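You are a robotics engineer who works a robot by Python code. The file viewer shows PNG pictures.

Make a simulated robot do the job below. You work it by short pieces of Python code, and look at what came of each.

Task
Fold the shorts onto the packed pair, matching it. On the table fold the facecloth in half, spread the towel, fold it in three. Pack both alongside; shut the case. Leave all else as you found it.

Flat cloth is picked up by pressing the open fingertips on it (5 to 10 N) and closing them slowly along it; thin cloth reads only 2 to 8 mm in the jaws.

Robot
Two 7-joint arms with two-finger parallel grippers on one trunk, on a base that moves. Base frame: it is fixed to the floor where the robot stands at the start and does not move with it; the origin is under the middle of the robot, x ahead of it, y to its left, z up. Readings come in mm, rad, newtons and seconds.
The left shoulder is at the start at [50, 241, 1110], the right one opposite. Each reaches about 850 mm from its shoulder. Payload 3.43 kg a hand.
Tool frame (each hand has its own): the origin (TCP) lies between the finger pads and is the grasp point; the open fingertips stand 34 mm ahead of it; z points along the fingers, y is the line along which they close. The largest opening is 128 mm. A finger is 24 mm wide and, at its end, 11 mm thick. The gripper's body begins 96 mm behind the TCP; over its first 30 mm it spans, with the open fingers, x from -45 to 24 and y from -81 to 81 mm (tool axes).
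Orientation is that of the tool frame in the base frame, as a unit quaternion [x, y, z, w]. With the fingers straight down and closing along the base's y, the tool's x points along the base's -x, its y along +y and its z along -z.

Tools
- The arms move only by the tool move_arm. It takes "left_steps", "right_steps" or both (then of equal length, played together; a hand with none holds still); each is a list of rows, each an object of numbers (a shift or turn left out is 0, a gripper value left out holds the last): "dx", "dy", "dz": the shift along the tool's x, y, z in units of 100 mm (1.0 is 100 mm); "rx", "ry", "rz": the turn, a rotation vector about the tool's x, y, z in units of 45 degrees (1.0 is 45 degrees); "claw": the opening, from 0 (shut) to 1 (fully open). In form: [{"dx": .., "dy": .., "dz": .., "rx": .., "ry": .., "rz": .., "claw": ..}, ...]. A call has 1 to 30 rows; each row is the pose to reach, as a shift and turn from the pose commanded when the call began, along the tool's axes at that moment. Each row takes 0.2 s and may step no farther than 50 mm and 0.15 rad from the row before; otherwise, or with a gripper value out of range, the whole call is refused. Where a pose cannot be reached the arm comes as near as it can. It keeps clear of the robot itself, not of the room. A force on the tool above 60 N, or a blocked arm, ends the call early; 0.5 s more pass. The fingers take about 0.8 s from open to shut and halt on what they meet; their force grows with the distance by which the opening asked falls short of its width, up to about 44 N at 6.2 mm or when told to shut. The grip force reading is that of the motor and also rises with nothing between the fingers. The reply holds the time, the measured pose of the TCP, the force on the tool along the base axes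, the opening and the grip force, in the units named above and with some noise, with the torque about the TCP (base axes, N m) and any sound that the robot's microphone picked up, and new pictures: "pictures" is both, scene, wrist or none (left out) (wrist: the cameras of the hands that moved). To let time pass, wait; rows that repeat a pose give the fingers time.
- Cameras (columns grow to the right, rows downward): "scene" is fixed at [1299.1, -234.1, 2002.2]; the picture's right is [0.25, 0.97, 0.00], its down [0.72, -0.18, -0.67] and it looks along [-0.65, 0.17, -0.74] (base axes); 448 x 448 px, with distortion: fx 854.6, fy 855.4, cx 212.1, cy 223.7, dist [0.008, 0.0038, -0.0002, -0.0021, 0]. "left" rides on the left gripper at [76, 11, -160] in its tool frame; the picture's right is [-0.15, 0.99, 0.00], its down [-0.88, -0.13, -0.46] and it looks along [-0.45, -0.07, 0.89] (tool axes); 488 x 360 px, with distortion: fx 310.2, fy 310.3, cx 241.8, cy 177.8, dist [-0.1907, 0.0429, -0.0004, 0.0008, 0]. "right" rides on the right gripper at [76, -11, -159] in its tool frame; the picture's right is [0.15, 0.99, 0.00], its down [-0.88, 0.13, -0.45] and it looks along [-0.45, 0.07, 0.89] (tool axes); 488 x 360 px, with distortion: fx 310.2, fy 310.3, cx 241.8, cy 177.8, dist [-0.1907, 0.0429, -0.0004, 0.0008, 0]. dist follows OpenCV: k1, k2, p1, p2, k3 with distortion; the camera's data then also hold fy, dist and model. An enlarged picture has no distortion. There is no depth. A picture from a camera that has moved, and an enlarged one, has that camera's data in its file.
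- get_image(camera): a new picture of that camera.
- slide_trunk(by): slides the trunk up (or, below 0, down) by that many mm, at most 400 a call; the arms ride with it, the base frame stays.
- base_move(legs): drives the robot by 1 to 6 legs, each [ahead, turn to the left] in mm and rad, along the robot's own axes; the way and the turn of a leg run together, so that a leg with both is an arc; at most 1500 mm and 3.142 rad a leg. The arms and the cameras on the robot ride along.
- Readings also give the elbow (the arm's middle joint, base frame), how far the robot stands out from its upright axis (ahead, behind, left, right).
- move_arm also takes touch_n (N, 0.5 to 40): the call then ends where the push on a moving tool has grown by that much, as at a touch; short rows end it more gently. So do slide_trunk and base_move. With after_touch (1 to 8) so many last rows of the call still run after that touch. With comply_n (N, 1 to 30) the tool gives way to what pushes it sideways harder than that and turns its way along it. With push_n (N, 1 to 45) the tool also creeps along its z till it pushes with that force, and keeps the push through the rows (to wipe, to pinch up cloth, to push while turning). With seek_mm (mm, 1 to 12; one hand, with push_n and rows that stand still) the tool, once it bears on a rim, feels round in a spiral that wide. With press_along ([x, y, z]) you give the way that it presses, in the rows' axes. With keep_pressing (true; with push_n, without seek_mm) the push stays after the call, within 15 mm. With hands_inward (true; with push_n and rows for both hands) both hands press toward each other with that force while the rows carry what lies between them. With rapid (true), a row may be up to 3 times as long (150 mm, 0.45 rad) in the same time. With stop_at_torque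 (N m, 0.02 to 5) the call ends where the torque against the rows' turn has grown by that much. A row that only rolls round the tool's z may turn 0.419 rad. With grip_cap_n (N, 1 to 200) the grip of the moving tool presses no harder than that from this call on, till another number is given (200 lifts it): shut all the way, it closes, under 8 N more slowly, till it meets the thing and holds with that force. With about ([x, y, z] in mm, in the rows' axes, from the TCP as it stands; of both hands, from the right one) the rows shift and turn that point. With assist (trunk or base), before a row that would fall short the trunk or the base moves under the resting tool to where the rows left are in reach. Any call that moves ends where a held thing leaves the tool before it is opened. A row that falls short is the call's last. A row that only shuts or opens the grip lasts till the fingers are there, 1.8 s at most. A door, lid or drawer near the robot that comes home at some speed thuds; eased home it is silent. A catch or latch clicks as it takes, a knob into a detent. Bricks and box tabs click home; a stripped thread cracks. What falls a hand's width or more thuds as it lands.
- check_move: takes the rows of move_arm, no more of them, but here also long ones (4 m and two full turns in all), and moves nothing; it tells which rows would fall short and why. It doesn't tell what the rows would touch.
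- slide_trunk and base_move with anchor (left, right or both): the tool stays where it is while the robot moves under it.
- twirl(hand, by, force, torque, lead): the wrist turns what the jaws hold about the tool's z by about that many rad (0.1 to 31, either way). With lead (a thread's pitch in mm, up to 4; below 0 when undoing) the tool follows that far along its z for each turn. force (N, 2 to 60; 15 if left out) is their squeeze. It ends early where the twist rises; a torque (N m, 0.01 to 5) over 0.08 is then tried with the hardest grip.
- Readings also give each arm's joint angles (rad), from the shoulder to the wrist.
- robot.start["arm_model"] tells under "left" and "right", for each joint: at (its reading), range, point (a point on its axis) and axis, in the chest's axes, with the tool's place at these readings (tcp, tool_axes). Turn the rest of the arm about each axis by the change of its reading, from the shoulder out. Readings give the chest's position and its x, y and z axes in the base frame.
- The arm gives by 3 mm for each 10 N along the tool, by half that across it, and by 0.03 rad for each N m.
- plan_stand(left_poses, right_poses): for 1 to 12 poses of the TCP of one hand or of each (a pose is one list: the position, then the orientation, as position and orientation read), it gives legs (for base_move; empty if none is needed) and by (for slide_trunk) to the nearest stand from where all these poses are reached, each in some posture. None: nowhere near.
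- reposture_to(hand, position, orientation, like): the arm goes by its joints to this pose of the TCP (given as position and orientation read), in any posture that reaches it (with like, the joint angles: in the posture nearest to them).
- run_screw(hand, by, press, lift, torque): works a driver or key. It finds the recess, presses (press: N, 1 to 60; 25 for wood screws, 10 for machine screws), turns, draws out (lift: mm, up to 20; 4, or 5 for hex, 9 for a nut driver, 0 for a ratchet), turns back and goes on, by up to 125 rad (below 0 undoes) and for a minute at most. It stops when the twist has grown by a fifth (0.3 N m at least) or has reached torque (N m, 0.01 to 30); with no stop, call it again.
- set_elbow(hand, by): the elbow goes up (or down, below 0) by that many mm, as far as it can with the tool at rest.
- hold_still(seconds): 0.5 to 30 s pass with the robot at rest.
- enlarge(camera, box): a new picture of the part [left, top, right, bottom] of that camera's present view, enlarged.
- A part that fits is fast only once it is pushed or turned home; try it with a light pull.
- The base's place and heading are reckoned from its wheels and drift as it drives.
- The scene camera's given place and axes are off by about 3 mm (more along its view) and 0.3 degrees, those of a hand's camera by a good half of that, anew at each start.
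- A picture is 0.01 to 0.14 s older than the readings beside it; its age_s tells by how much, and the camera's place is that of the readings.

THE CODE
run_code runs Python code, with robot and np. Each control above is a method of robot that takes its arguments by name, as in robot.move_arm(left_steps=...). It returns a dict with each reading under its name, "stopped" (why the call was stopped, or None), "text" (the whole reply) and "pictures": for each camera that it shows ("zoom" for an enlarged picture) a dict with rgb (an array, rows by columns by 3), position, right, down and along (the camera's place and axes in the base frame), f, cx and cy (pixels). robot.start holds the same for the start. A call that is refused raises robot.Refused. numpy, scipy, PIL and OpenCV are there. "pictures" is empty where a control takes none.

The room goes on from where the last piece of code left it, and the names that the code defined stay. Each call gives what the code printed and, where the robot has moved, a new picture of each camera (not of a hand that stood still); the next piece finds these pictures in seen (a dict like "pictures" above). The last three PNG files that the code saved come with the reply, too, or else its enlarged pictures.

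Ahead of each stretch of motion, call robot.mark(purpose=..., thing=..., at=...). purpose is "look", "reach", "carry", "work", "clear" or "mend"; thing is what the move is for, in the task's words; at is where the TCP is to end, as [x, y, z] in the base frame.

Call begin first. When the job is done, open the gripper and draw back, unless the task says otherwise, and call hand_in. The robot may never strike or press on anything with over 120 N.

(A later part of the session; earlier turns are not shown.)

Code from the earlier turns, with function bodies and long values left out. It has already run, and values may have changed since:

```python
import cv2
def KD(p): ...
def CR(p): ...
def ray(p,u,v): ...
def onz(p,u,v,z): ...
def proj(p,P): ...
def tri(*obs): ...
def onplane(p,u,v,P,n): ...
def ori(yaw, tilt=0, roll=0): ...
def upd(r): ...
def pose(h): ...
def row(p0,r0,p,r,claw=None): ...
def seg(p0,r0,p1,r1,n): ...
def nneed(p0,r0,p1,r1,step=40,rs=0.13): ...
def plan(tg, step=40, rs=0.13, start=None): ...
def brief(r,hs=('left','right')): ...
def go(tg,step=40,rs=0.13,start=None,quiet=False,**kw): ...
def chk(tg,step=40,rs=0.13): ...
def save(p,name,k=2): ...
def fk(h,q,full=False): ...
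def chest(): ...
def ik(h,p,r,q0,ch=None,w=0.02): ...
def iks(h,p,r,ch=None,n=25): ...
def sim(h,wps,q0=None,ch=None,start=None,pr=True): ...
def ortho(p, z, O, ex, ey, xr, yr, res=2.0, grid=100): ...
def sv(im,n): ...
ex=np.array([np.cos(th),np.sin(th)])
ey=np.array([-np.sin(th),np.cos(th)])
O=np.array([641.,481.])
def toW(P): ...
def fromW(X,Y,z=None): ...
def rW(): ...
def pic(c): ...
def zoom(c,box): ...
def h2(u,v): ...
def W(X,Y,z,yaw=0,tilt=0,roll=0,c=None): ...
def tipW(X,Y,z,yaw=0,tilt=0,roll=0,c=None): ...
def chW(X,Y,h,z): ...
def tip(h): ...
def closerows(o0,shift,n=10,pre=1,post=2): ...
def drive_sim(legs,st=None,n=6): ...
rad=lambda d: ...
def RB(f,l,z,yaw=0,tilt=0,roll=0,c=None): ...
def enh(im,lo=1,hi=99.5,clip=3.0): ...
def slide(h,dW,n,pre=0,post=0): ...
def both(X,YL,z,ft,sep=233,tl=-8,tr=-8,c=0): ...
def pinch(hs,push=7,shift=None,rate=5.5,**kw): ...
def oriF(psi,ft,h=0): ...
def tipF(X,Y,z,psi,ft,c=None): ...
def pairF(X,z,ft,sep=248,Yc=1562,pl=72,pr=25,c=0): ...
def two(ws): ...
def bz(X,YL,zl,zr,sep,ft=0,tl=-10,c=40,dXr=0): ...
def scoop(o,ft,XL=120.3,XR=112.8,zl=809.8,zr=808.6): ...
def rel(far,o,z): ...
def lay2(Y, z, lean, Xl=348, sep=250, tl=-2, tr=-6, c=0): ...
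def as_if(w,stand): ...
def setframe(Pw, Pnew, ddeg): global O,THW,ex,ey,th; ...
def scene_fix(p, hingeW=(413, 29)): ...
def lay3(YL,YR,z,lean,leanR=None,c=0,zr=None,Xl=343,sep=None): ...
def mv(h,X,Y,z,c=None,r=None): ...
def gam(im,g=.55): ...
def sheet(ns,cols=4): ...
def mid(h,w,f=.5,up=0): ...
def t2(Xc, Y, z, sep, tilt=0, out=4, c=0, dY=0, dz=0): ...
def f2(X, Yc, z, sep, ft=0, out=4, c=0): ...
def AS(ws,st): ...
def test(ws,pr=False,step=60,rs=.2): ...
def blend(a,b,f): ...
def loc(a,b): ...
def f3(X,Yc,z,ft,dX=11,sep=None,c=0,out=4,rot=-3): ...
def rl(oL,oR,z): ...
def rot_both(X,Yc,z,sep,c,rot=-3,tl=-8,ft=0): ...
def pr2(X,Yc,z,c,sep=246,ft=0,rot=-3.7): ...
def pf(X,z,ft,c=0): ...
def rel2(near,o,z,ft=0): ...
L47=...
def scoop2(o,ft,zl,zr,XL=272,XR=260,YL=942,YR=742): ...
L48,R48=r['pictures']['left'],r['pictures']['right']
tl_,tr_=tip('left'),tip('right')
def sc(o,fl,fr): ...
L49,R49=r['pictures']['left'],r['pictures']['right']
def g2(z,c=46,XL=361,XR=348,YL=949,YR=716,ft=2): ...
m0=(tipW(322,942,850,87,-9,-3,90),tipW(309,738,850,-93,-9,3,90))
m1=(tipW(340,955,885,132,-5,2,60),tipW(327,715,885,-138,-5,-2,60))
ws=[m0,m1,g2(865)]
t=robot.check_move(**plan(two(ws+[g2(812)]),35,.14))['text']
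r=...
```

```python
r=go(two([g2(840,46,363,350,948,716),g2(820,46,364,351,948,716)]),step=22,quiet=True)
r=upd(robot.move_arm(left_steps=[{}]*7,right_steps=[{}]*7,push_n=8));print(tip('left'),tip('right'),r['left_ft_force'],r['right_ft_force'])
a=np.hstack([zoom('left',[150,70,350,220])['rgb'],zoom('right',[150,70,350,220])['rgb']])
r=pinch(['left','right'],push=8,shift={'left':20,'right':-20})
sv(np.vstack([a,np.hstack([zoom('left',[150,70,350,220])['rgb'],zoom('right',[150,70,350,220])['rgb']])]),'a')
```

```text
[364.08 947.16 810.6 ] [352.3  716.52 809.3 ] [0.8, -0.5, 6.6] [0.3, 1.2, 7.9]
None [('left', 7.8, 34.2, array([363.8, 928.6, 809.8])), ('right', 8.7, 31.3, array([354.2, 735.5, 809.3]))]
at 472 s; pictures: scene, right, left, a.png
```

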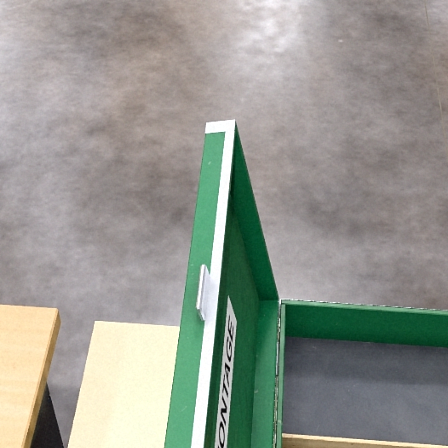

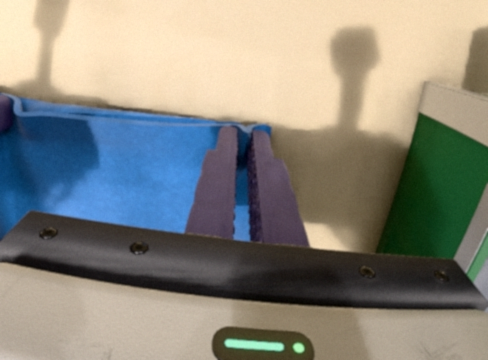

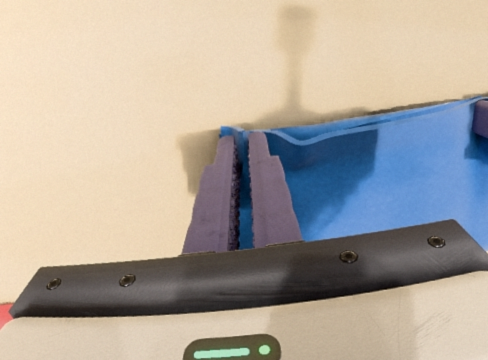

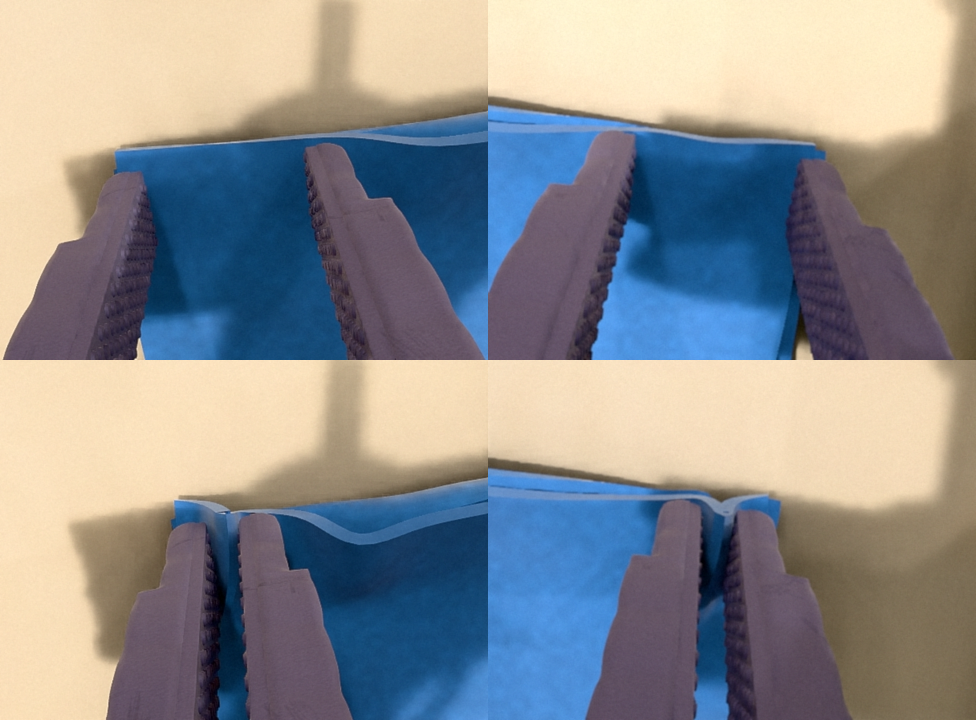

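```python
S3=194
robot.mark(purpose='carry',thing='towel into the empty compartment',at=list(map(float,t2(222,80,825,S3)[0][0])))
def h3(X,Yc,z,ft,rot=-3): return f3(X,Yc,z,ft,dX=-S3/2*np.sin(rad(rot)),sep=S3,rot=rot)
ws=[h3(355,832,835,4),h3(325,834,895,12),h3(270,838,955,22),h3(225,845,1010,28,-2),h3(180,862,1100,30,0)]
t=robot.check_move(**plan(two(ws),20))['text'];print(t)
if 'every row' in t:
    r=go(two(ws[:2]),step=16,pictures='wrist',quiet=True);print(tip('left'),tip('right'),r['left_opening'],r['right_opening'],r['left_ft_force'],r['right_ft_force'])
    sv(cv2.resize(np.hstack([enh(zoom('left',[150,60,488,240])['rgb'],clip=2),enh(zoom('right',[0,50,338,230])['rgb'],clip=2)]),None,fx=1.8,fy=1.8,interpolation=cv2.INTER_CUBIC),'a')
```

```text
every row is in reach
[330.63 929.11 890.19] [319.44 739.03 889.43] 7.7 7.7 [0.7, 0.7, -0.7] [1.1, -0.5, -2.1]
at 474 s; pictures: scene, right, left, a.png
```

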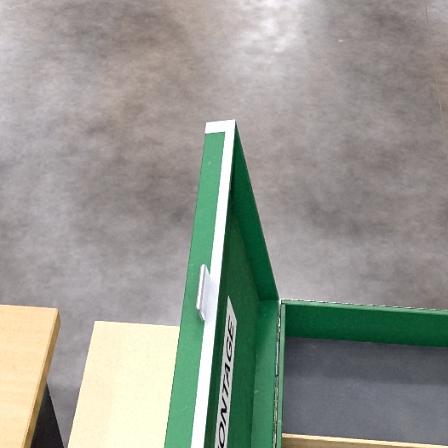

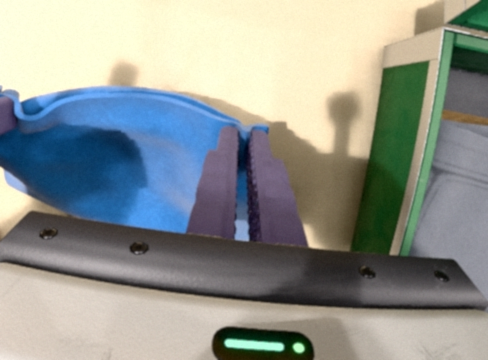

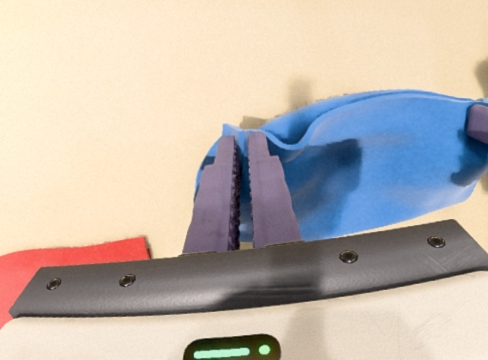

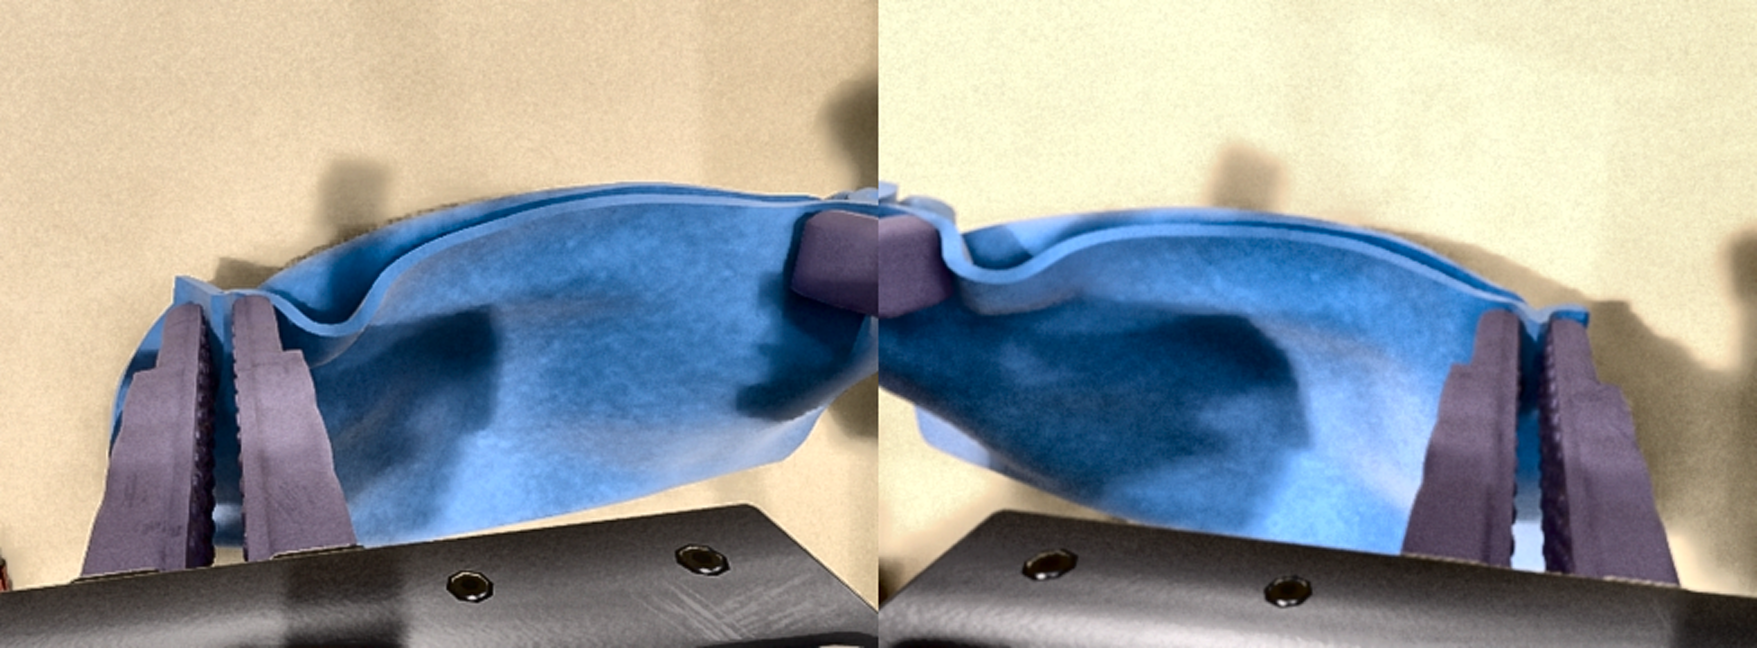

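```python
S3=204
ws=[h3(270,838,955,22),h3(225,845,1010,28,-2),h3(180,862,1100,30,0)]
r=go(two(ws),step=18,pictures='wrist',quiet=True);print(tip('left'),tip('right'),r['left_opening'],r['right_opening'],r['left_ft_force'],r['right_ft_force'])
sv(cv2.resize(np.hstack([enh(zoom('left',[150,60,488,240])['rgb'],clip=2),enh(zoom('right',[0,50,338,230])['rgb'],clip=2)]),None,fx=1.8,fy=1.8,interpolation=cv2.INTER_CUBIC),'a')
```

```text
[ 179.84  964.68 1100.49] [ 178.53  760.13 1098.46] 7.5 7.7 [-0.4, 0.0, -1.0] [-0.1, 0.0, -5.0]
at 478 s; pictures: scene, right, left, a.png
```

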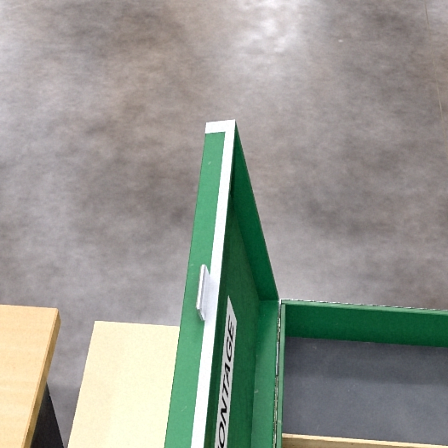

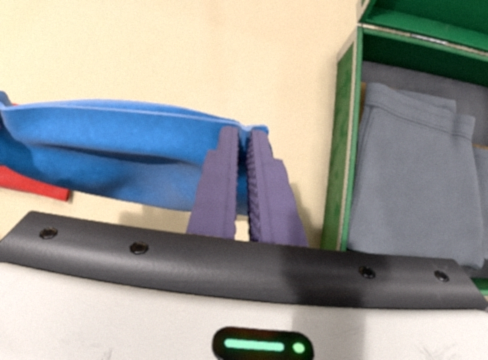

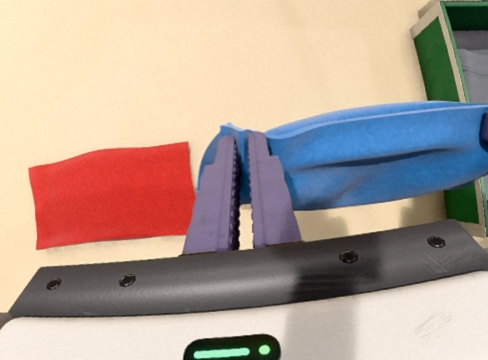

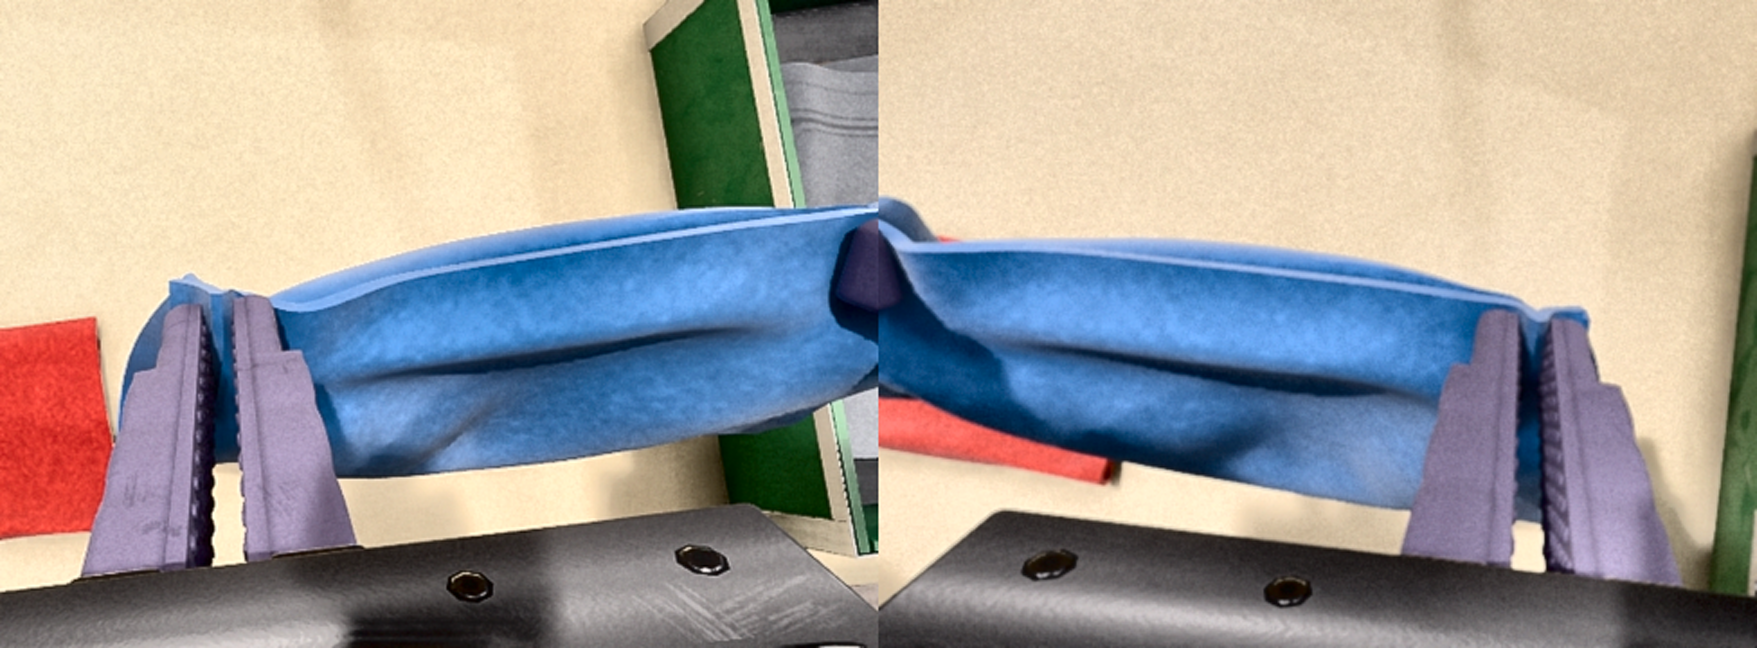

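```python
legs=[[-165,rad(-89.7)],[482,0],[200,rad(55)]];print(np.round(drive_sim(legs)[-1]))
r=upd(robot.base_move(legs=legs));print(r['stopped'],rW(),tip('left'),tip('right'),r['left_opening'],r['right_opening'])
pl,pr=pic('left'),pic('right')
sv(np.hstack([ortho(p,900,O,ex,ey,(-50,500),(-100,400),.9,50) for p in(pl,pr)]),'a')
```

```text
[-269.  315.  -35.]
None [-249.37  301.81  -33.13] [ 164.52  150.13 1099.85] [  51.82  -20.89 1098.32] 7.0 6.5
at 489 s; pictures: scene, right, left, a.png
```

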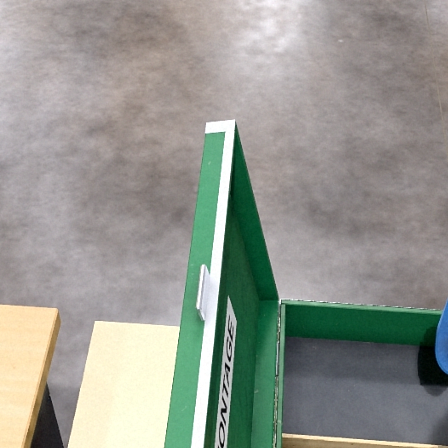

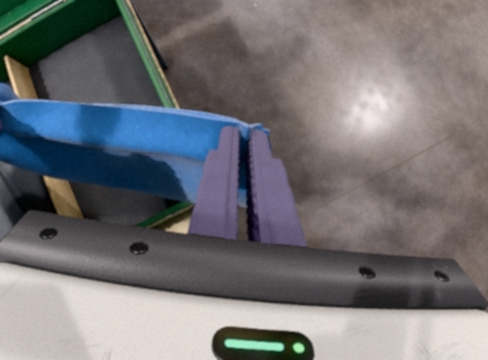

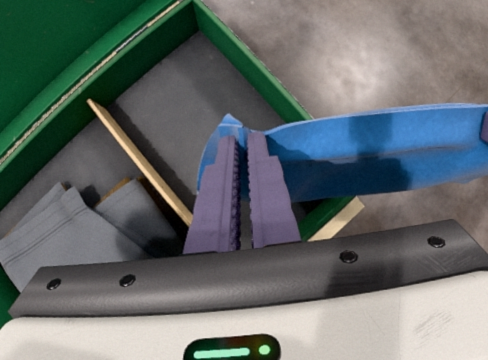

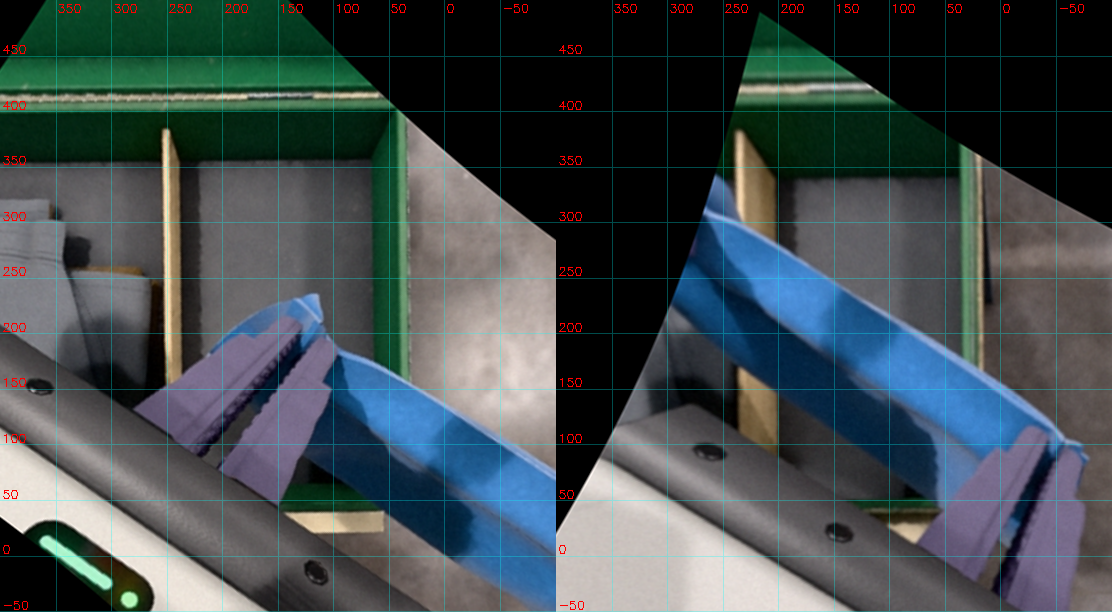

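```python
pl,pr=pic('left'),pic('right')
sv(np.hstack([ortho(p,900,O,ex,ey,(-20,460),(-40,300),.6,20) for p in(pl,pr)]),'a')
r=upd(robot.hold_still(seconds=0.5));print(r['left_opening'],r['right_opening'],r['left_grip_force'],r['right_grip_force'],rW(),toW(pl['position']),toW(pr['position']))
```

```text
7.0 6.5 30.6 22.0 [-249.22  301.65  -33.01] [ 140.45  170.71 1305.7 ] [  23.79   -8.13 1304.6 ]
at 490 s; pictures: scene, a.png
```

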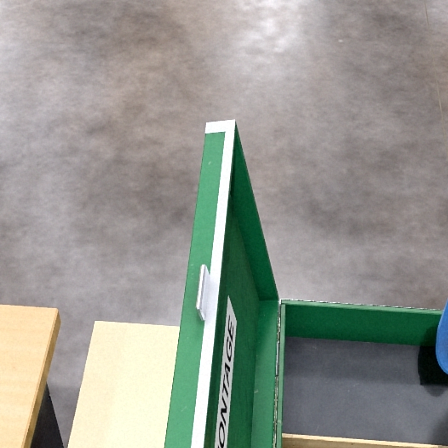

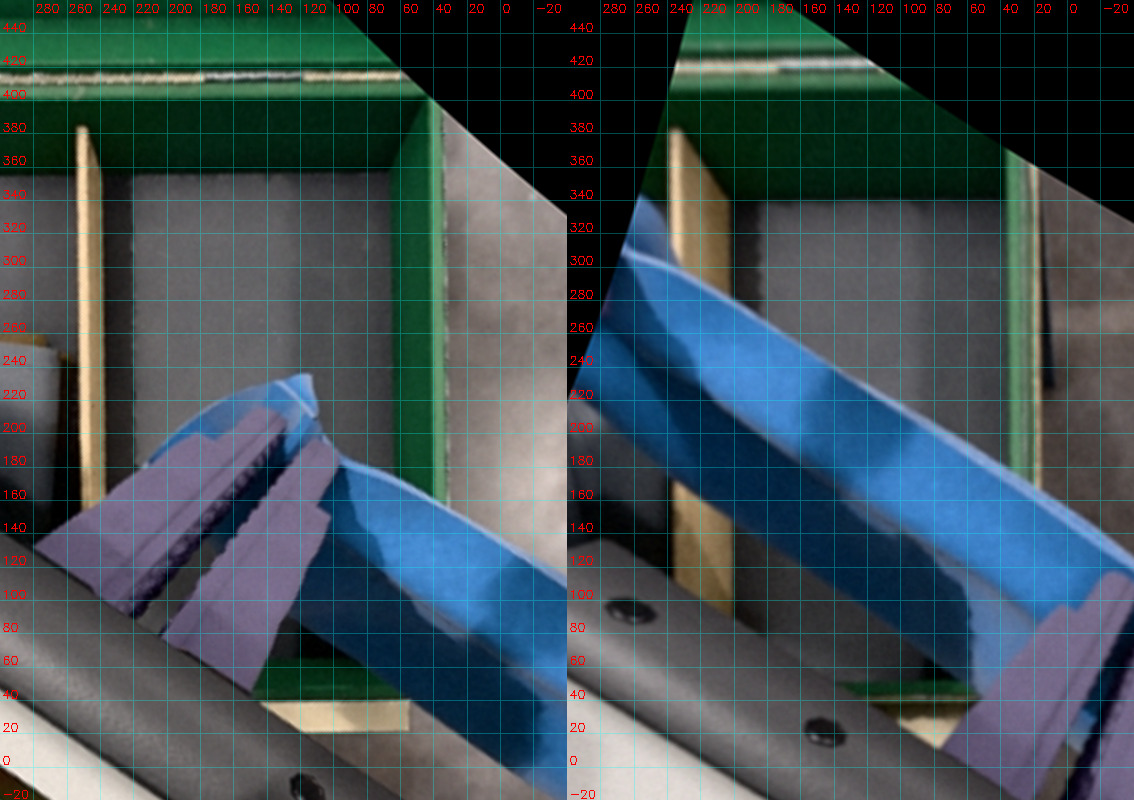

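```python
XC=226
cur=(pose('left')+(0,),pose('right')+(0,))
A=t2(XC,165,1075,S3,-25);B=t2(XC,170,1010,S3,-22)
ws=[blend(cur,A,.33),blend(cur,A,.66),A,B]
lay=[t2(XC,165,965,S3,-20),t2(XC,135,925,S3,-18),t2(XC,95,875,S3,-10),t2(XC,72,830,S3,-3)]
test(ws+lay,step=40,rs=.14)
r=go(two(ws),step=18,rs=.08,pictures='both',quiet=True);print(tip('left'),tip('right'),r['left_opening'],r['right_opening'])
L51,R51=pic('left'),pic('right');ZS=zoom('scene',[270,250,448,448]);ZSf=scene_fix(ZS,(416,27));save(ZS,'a',2)
sv(np.hstack([ortho(p,870,O,ex,ey,(20,440),(20,320),.6,20) for p in(L51,R51)]),'b')
print(toW(L51['position']),toW(R51['position']))
```

```text
19 right hand would fall short: row 9, 10, 11 (row 9: the arm would meet the robot's body; short by 23.0 mm and 0.105 rad; another posture of the arm reaches the last pose; with assist the robot looks for a place from which the rows are in reach)
[ 319.5   164.75 1076.69] [ 114.75  145.59 1077.2 ] 7.0 6.5
[ 322.17  180.55 1284.3 ] [ 108.89  158.1  1285.3 ]
at 494 s; pictures: scene, right, left, a.png, b.png
```

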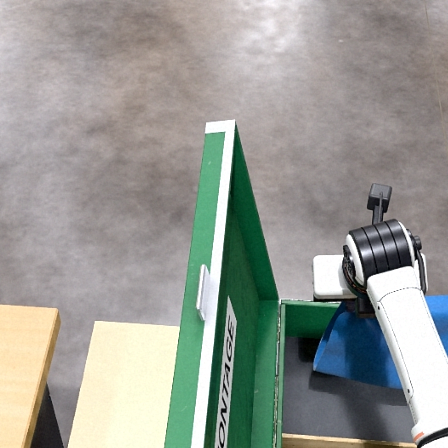

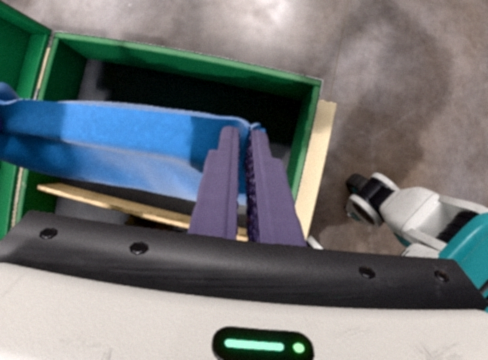

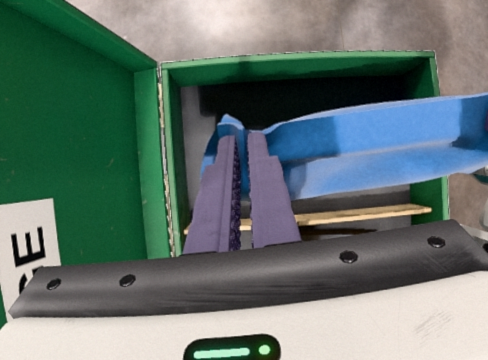

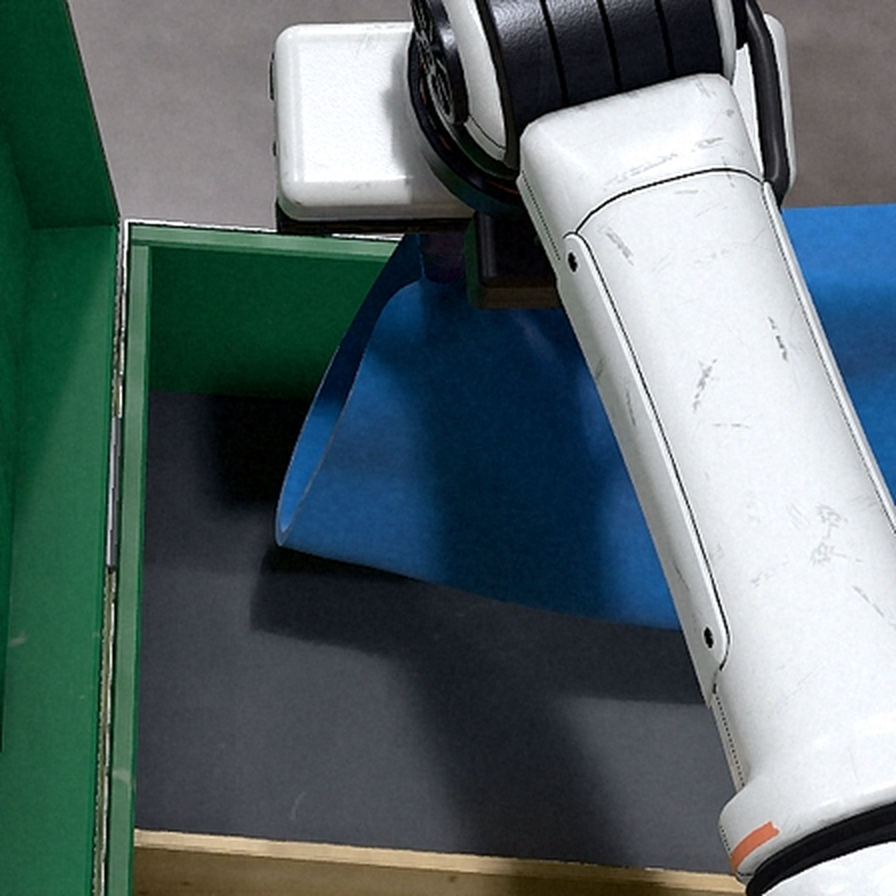

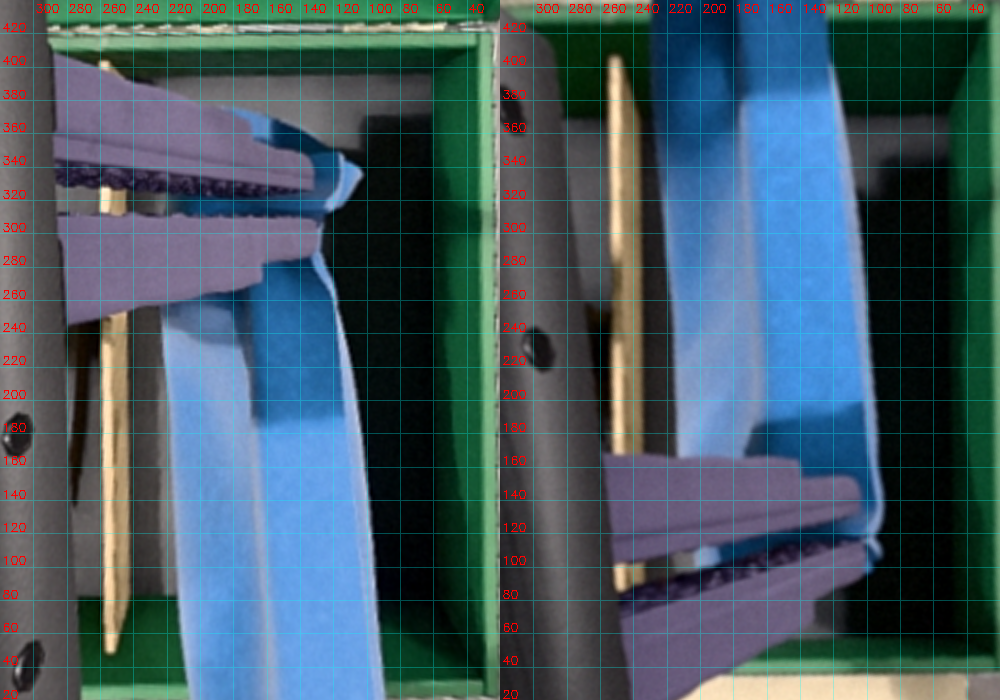

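```python
print(r['stopped'])
for x in (355,365,375): print(x,toW(onplane(ZSf,*h2(281,543),fromW(x,0,0),np.r_[ex,0])).round())
for y in (195,205,215): print(y,toW(onplane(ZSf,*h2(680,630),fromW(0,y,0),np.r_[ey,0])).round())
for tl in (-14,-8,0):
    lay=[t2(XC,160,1040,S3,tl),t2(XC,185,985,S3,tl),t2(XC,180,960,S3,tl),t2(XC,135,915,S3,tl),t2(XC,95,870,S3,tl/2),t2(XC,72,830,S3,0)]
    print(tl,end=' ');test(lay,step=30,rs=.1)
```

```text
None
355 [355.  96. 808.]
365 [365. 168. 920.]
375 [ 375.  241. 1032.]
195 [239. 195. 927.]
205 [242. 205. 943.]
215 [245. 215. 959.]
-14 15 every row is in reach
-8 16 every row is in reach
0 17 every row is in reach
at 494 s; pictures: scene
```

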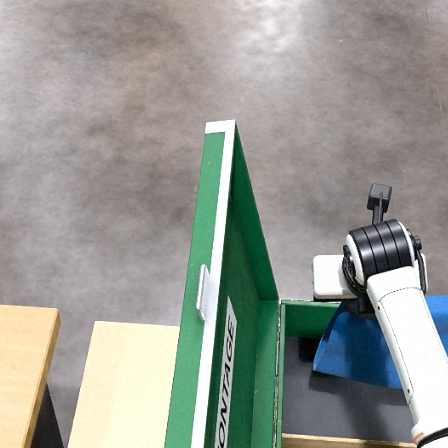

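```python
ws=[t2(XC,162,1040,S3,-16),t2(XC,172,990,S3,-14),t2(XC,190,960,S3,-14)]
t=robot.check_move(**plan(two(ws),14,.07))['text'];print(t)
if 'every row' in t:
    r=go(two(ws),step=14,rs=.07,pictures='both',quiet=True);print(r['stopped'],tip('left'),tip('right'),r['left_opening'],r['right_opening'])
    L51,R51=pic('left'),pic('right');ZS=zoom('scene',[270,270,448,448]);save(ZS,'a',2)
    sv(np.hstack([ortho(p,825,O,ex,ey,(20,440),(20,320),.6,20) for p in(L51,R51)]),'b')
```

```text
every row is in reach
None [327.9  190.37 960.04] [123.16 189.87 960.1 ] 7.0 6.3
at 497 s; pictures: scene, right, left, a.png, b.png
```

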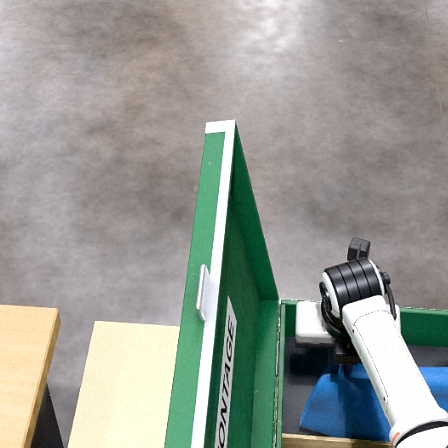

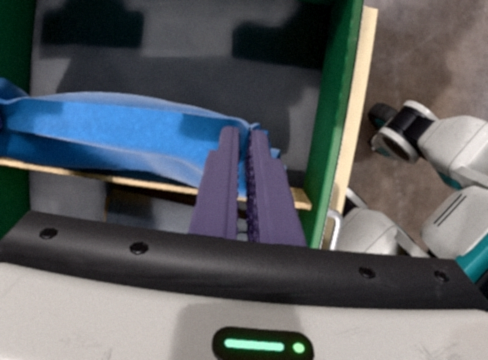

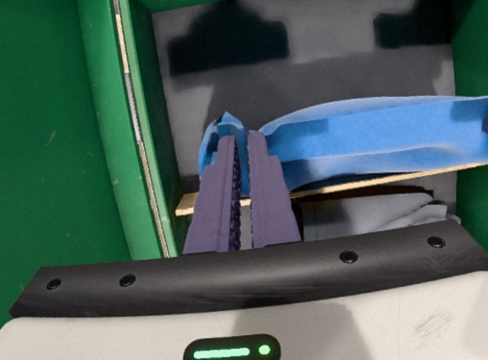

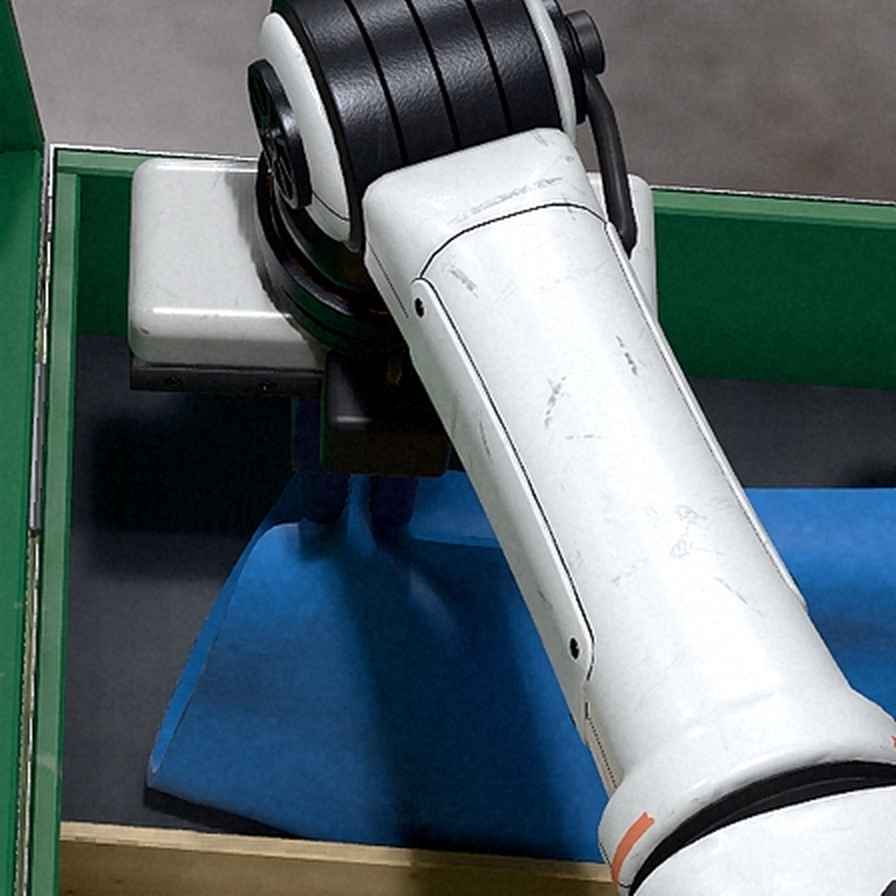

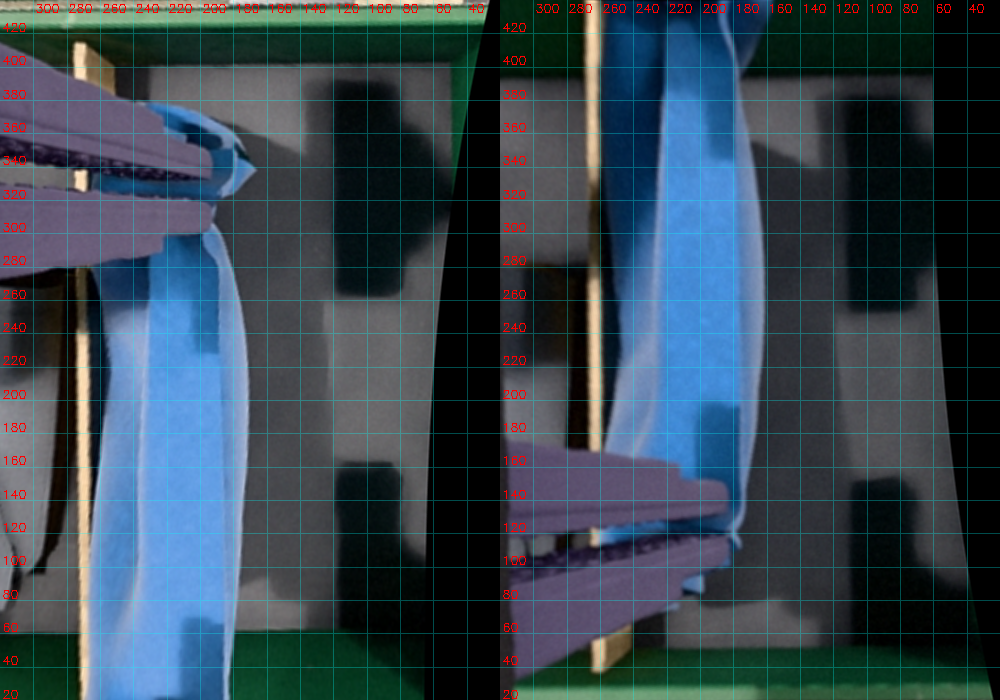

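```python
ws=[t2(XC,174,951,S3,-14),t2(XC,142,918,S3,-13),t2(XC,106,876,S3,-9),t2(XC,84,842,S3,-4),t2(XC,79,828,S3,-2)]
t=robot.check_move(**plan(two(ws),12,.07))['text'];print(t)
if 'every row' in t:
    r=go(two(ws),step=12,rs=.07,pictures='both',quiet=True);print(r['stopped'],tip('left'),tip('right'),r['left_opening'],r['right_opening'])
    L52,R52=pic('left'),pic('right');ZS=zoom('scene',[270,270,448,448]);save(ZS,'a',2)
    sv(np.hstack([ortho(p,822,O,ex,ey,(20,440),(20,320),.6,20) for p in(L52,R52)]),'b')
```

```text
every row is in reach
None [327.86  79.16 829.52] [123.61  79.79 828.2 ] 7.0 6.3
at 501 s; pictures: scene, right, left, a.png, b.png
```

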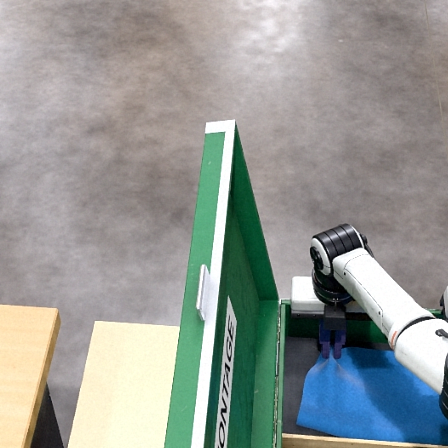

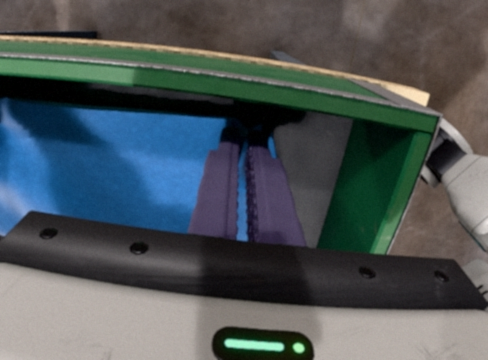

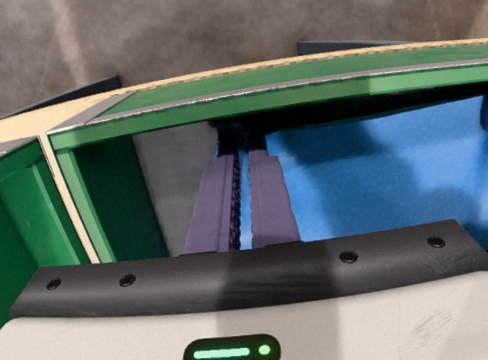

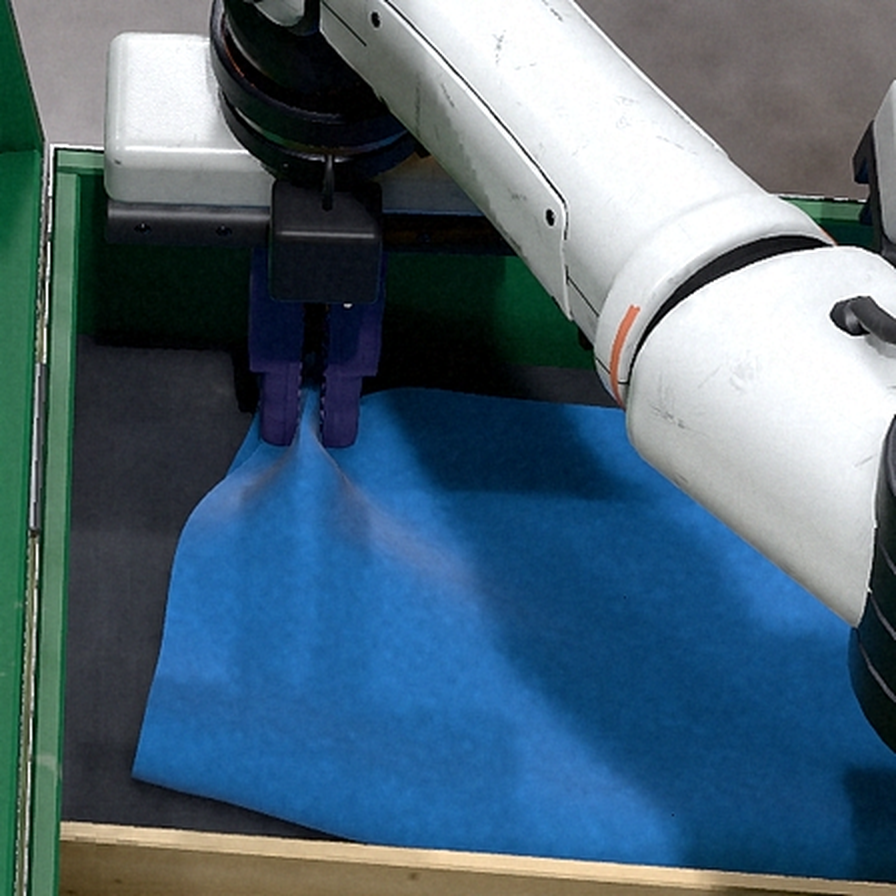

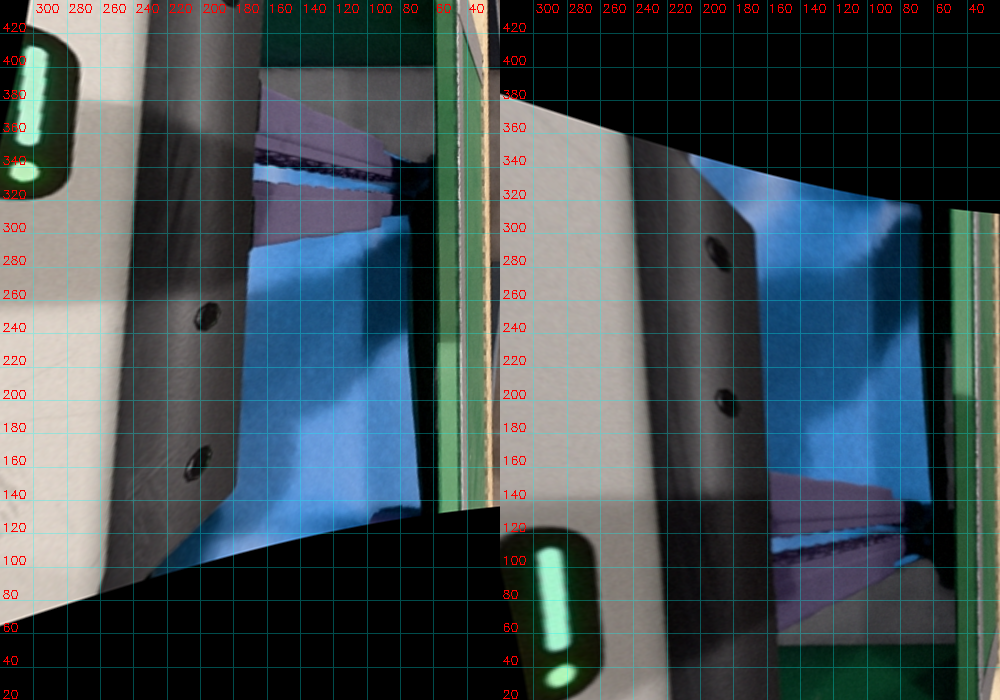

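```python
robot.mark(purpose='clear',thing='towel',at=list(map(float,t2(XC,120,1020,240,0)[0][0])))
def ro(o,z,Y=78): 
    s=S3+max(o-7,0);return tipW(XC+s/2,Y,z,90,-1,4,o),tipW(XC-s/2,Y,z,90,-1,-3,o)
ws=[ro(0,822),ro(16,822),ro(24,822),ro(32,822),ro(40,822.5),ro(48,823),ro(50,826),ro(48,850,80),t2(XC,110,930,240,0,c=46),t2(XC,165,1020,236,0,c=46)]
t=robot.check_move(**plan(two(ws),35))['text'];print(t)
if 'every row' in t:
    r=go(two(ws),step=35,pictures='both',quiet=True);print(r['stopped'],tip('left'),tip('right'))
    L53,R53=pic('left'),pic('right');ZS=zoom('scene',[270,270,448,448]);save(ZS,'a',2)
    sv(np.hstack([gam(ortho(p,824,O,ex,ey,(20,440),(20,320),.6,20),.7) for p in(L53,R53)]),'b')
```

```text
every row is in reach
None [ 343.19  163.47 1018.87] [ 108.08  164.01 1019.98]
at 505 s; pictures: scene, right, left, a.png, b.png
```

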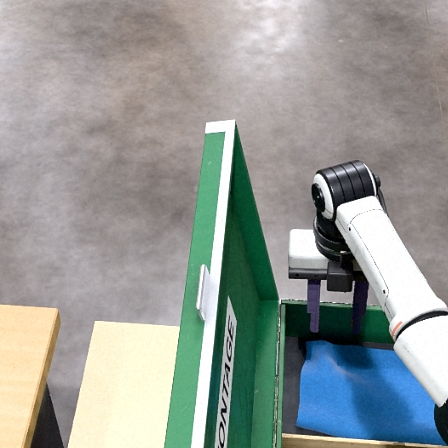

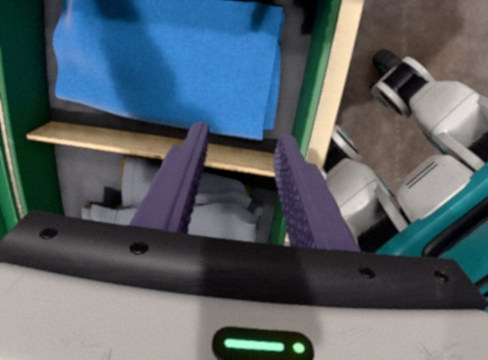

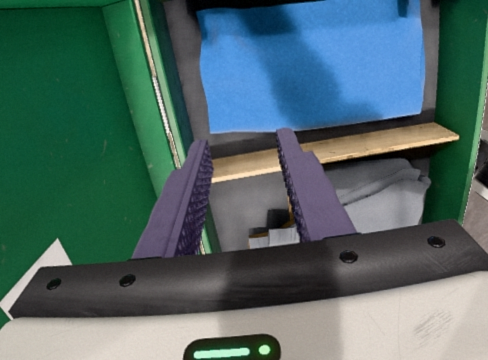

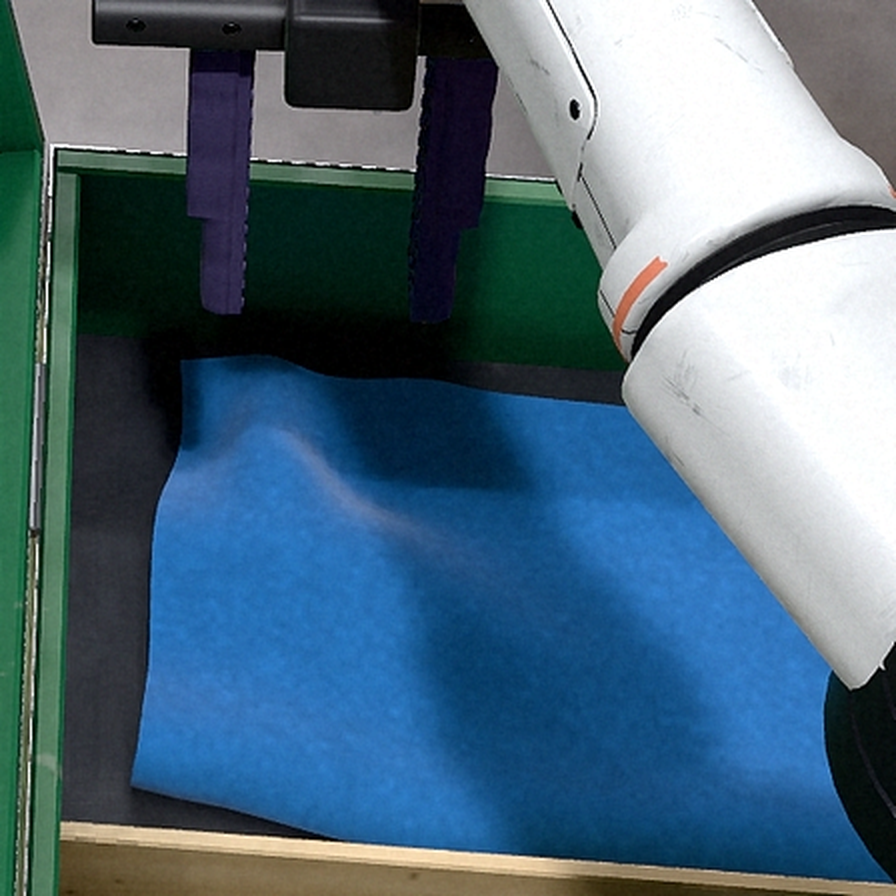

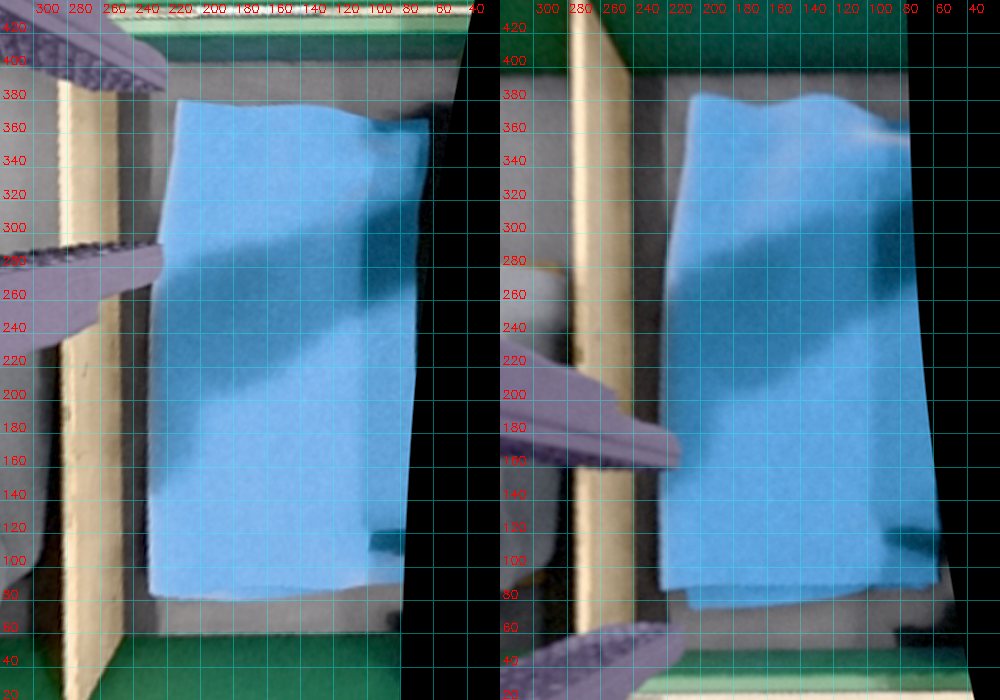

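```python
ST=(-247,1200,0)
W_=AS([f2(118,1200,1040,236,4,c=46)],ST)[0]
cur=(pose('left')+(46,),pose('right')+(46,))
ws=[blend(cur,W_,.5),W_]
t=robot.check_move(**plan(two(ws),45,.14))['text'];print(t)
if 'every row' in t:
    robot.mark(purpose='reach',thing='facecloth',at=list(map(float,f2(115,1200,812,236)[0][0])))
    r=go(two(ws),step=45,rs=.14,quiet=True)
    legs=[[-215,rad(-57)],[-835,0]];print(np.round(drive_sim(legs)[-1]))
    r=upd(robot.base_move(legs=legs));print(r['stopped'],rW())
    X,Y,h=rW();R_=-247-X
    legs=[[float(R_*rad(-h)),float(rad(-h))]];print(legs,np.round(drive_sim(legs)[-1]))
    if 60<R_<170:
        r=upd(robot.base_move(legs=legs));print(r['stopped'],rW(),tip('left'),tip('right'))
        L54,R54=pic('left'),pic('right')
        sv(np.hstack([ortho(p,808,O,ex,ey,(-40,300),(980,1420),0.65,50) for p in(L54,R54)]),'o')
```

```text
every row is in reach
[-347. 1318.  -90.]
None [-362.04 1349.72  -88.72]
[[178.11789092497517, 1.5483722878215795]] [-247. 1237.    0.]
None [-249.3  1235.05   -0.3 ] [ 117.83 1354.75 1041.08] [ 116.34 1118.72 1039.67]
at 519 s; pictures: scene, right, left, o.png
```

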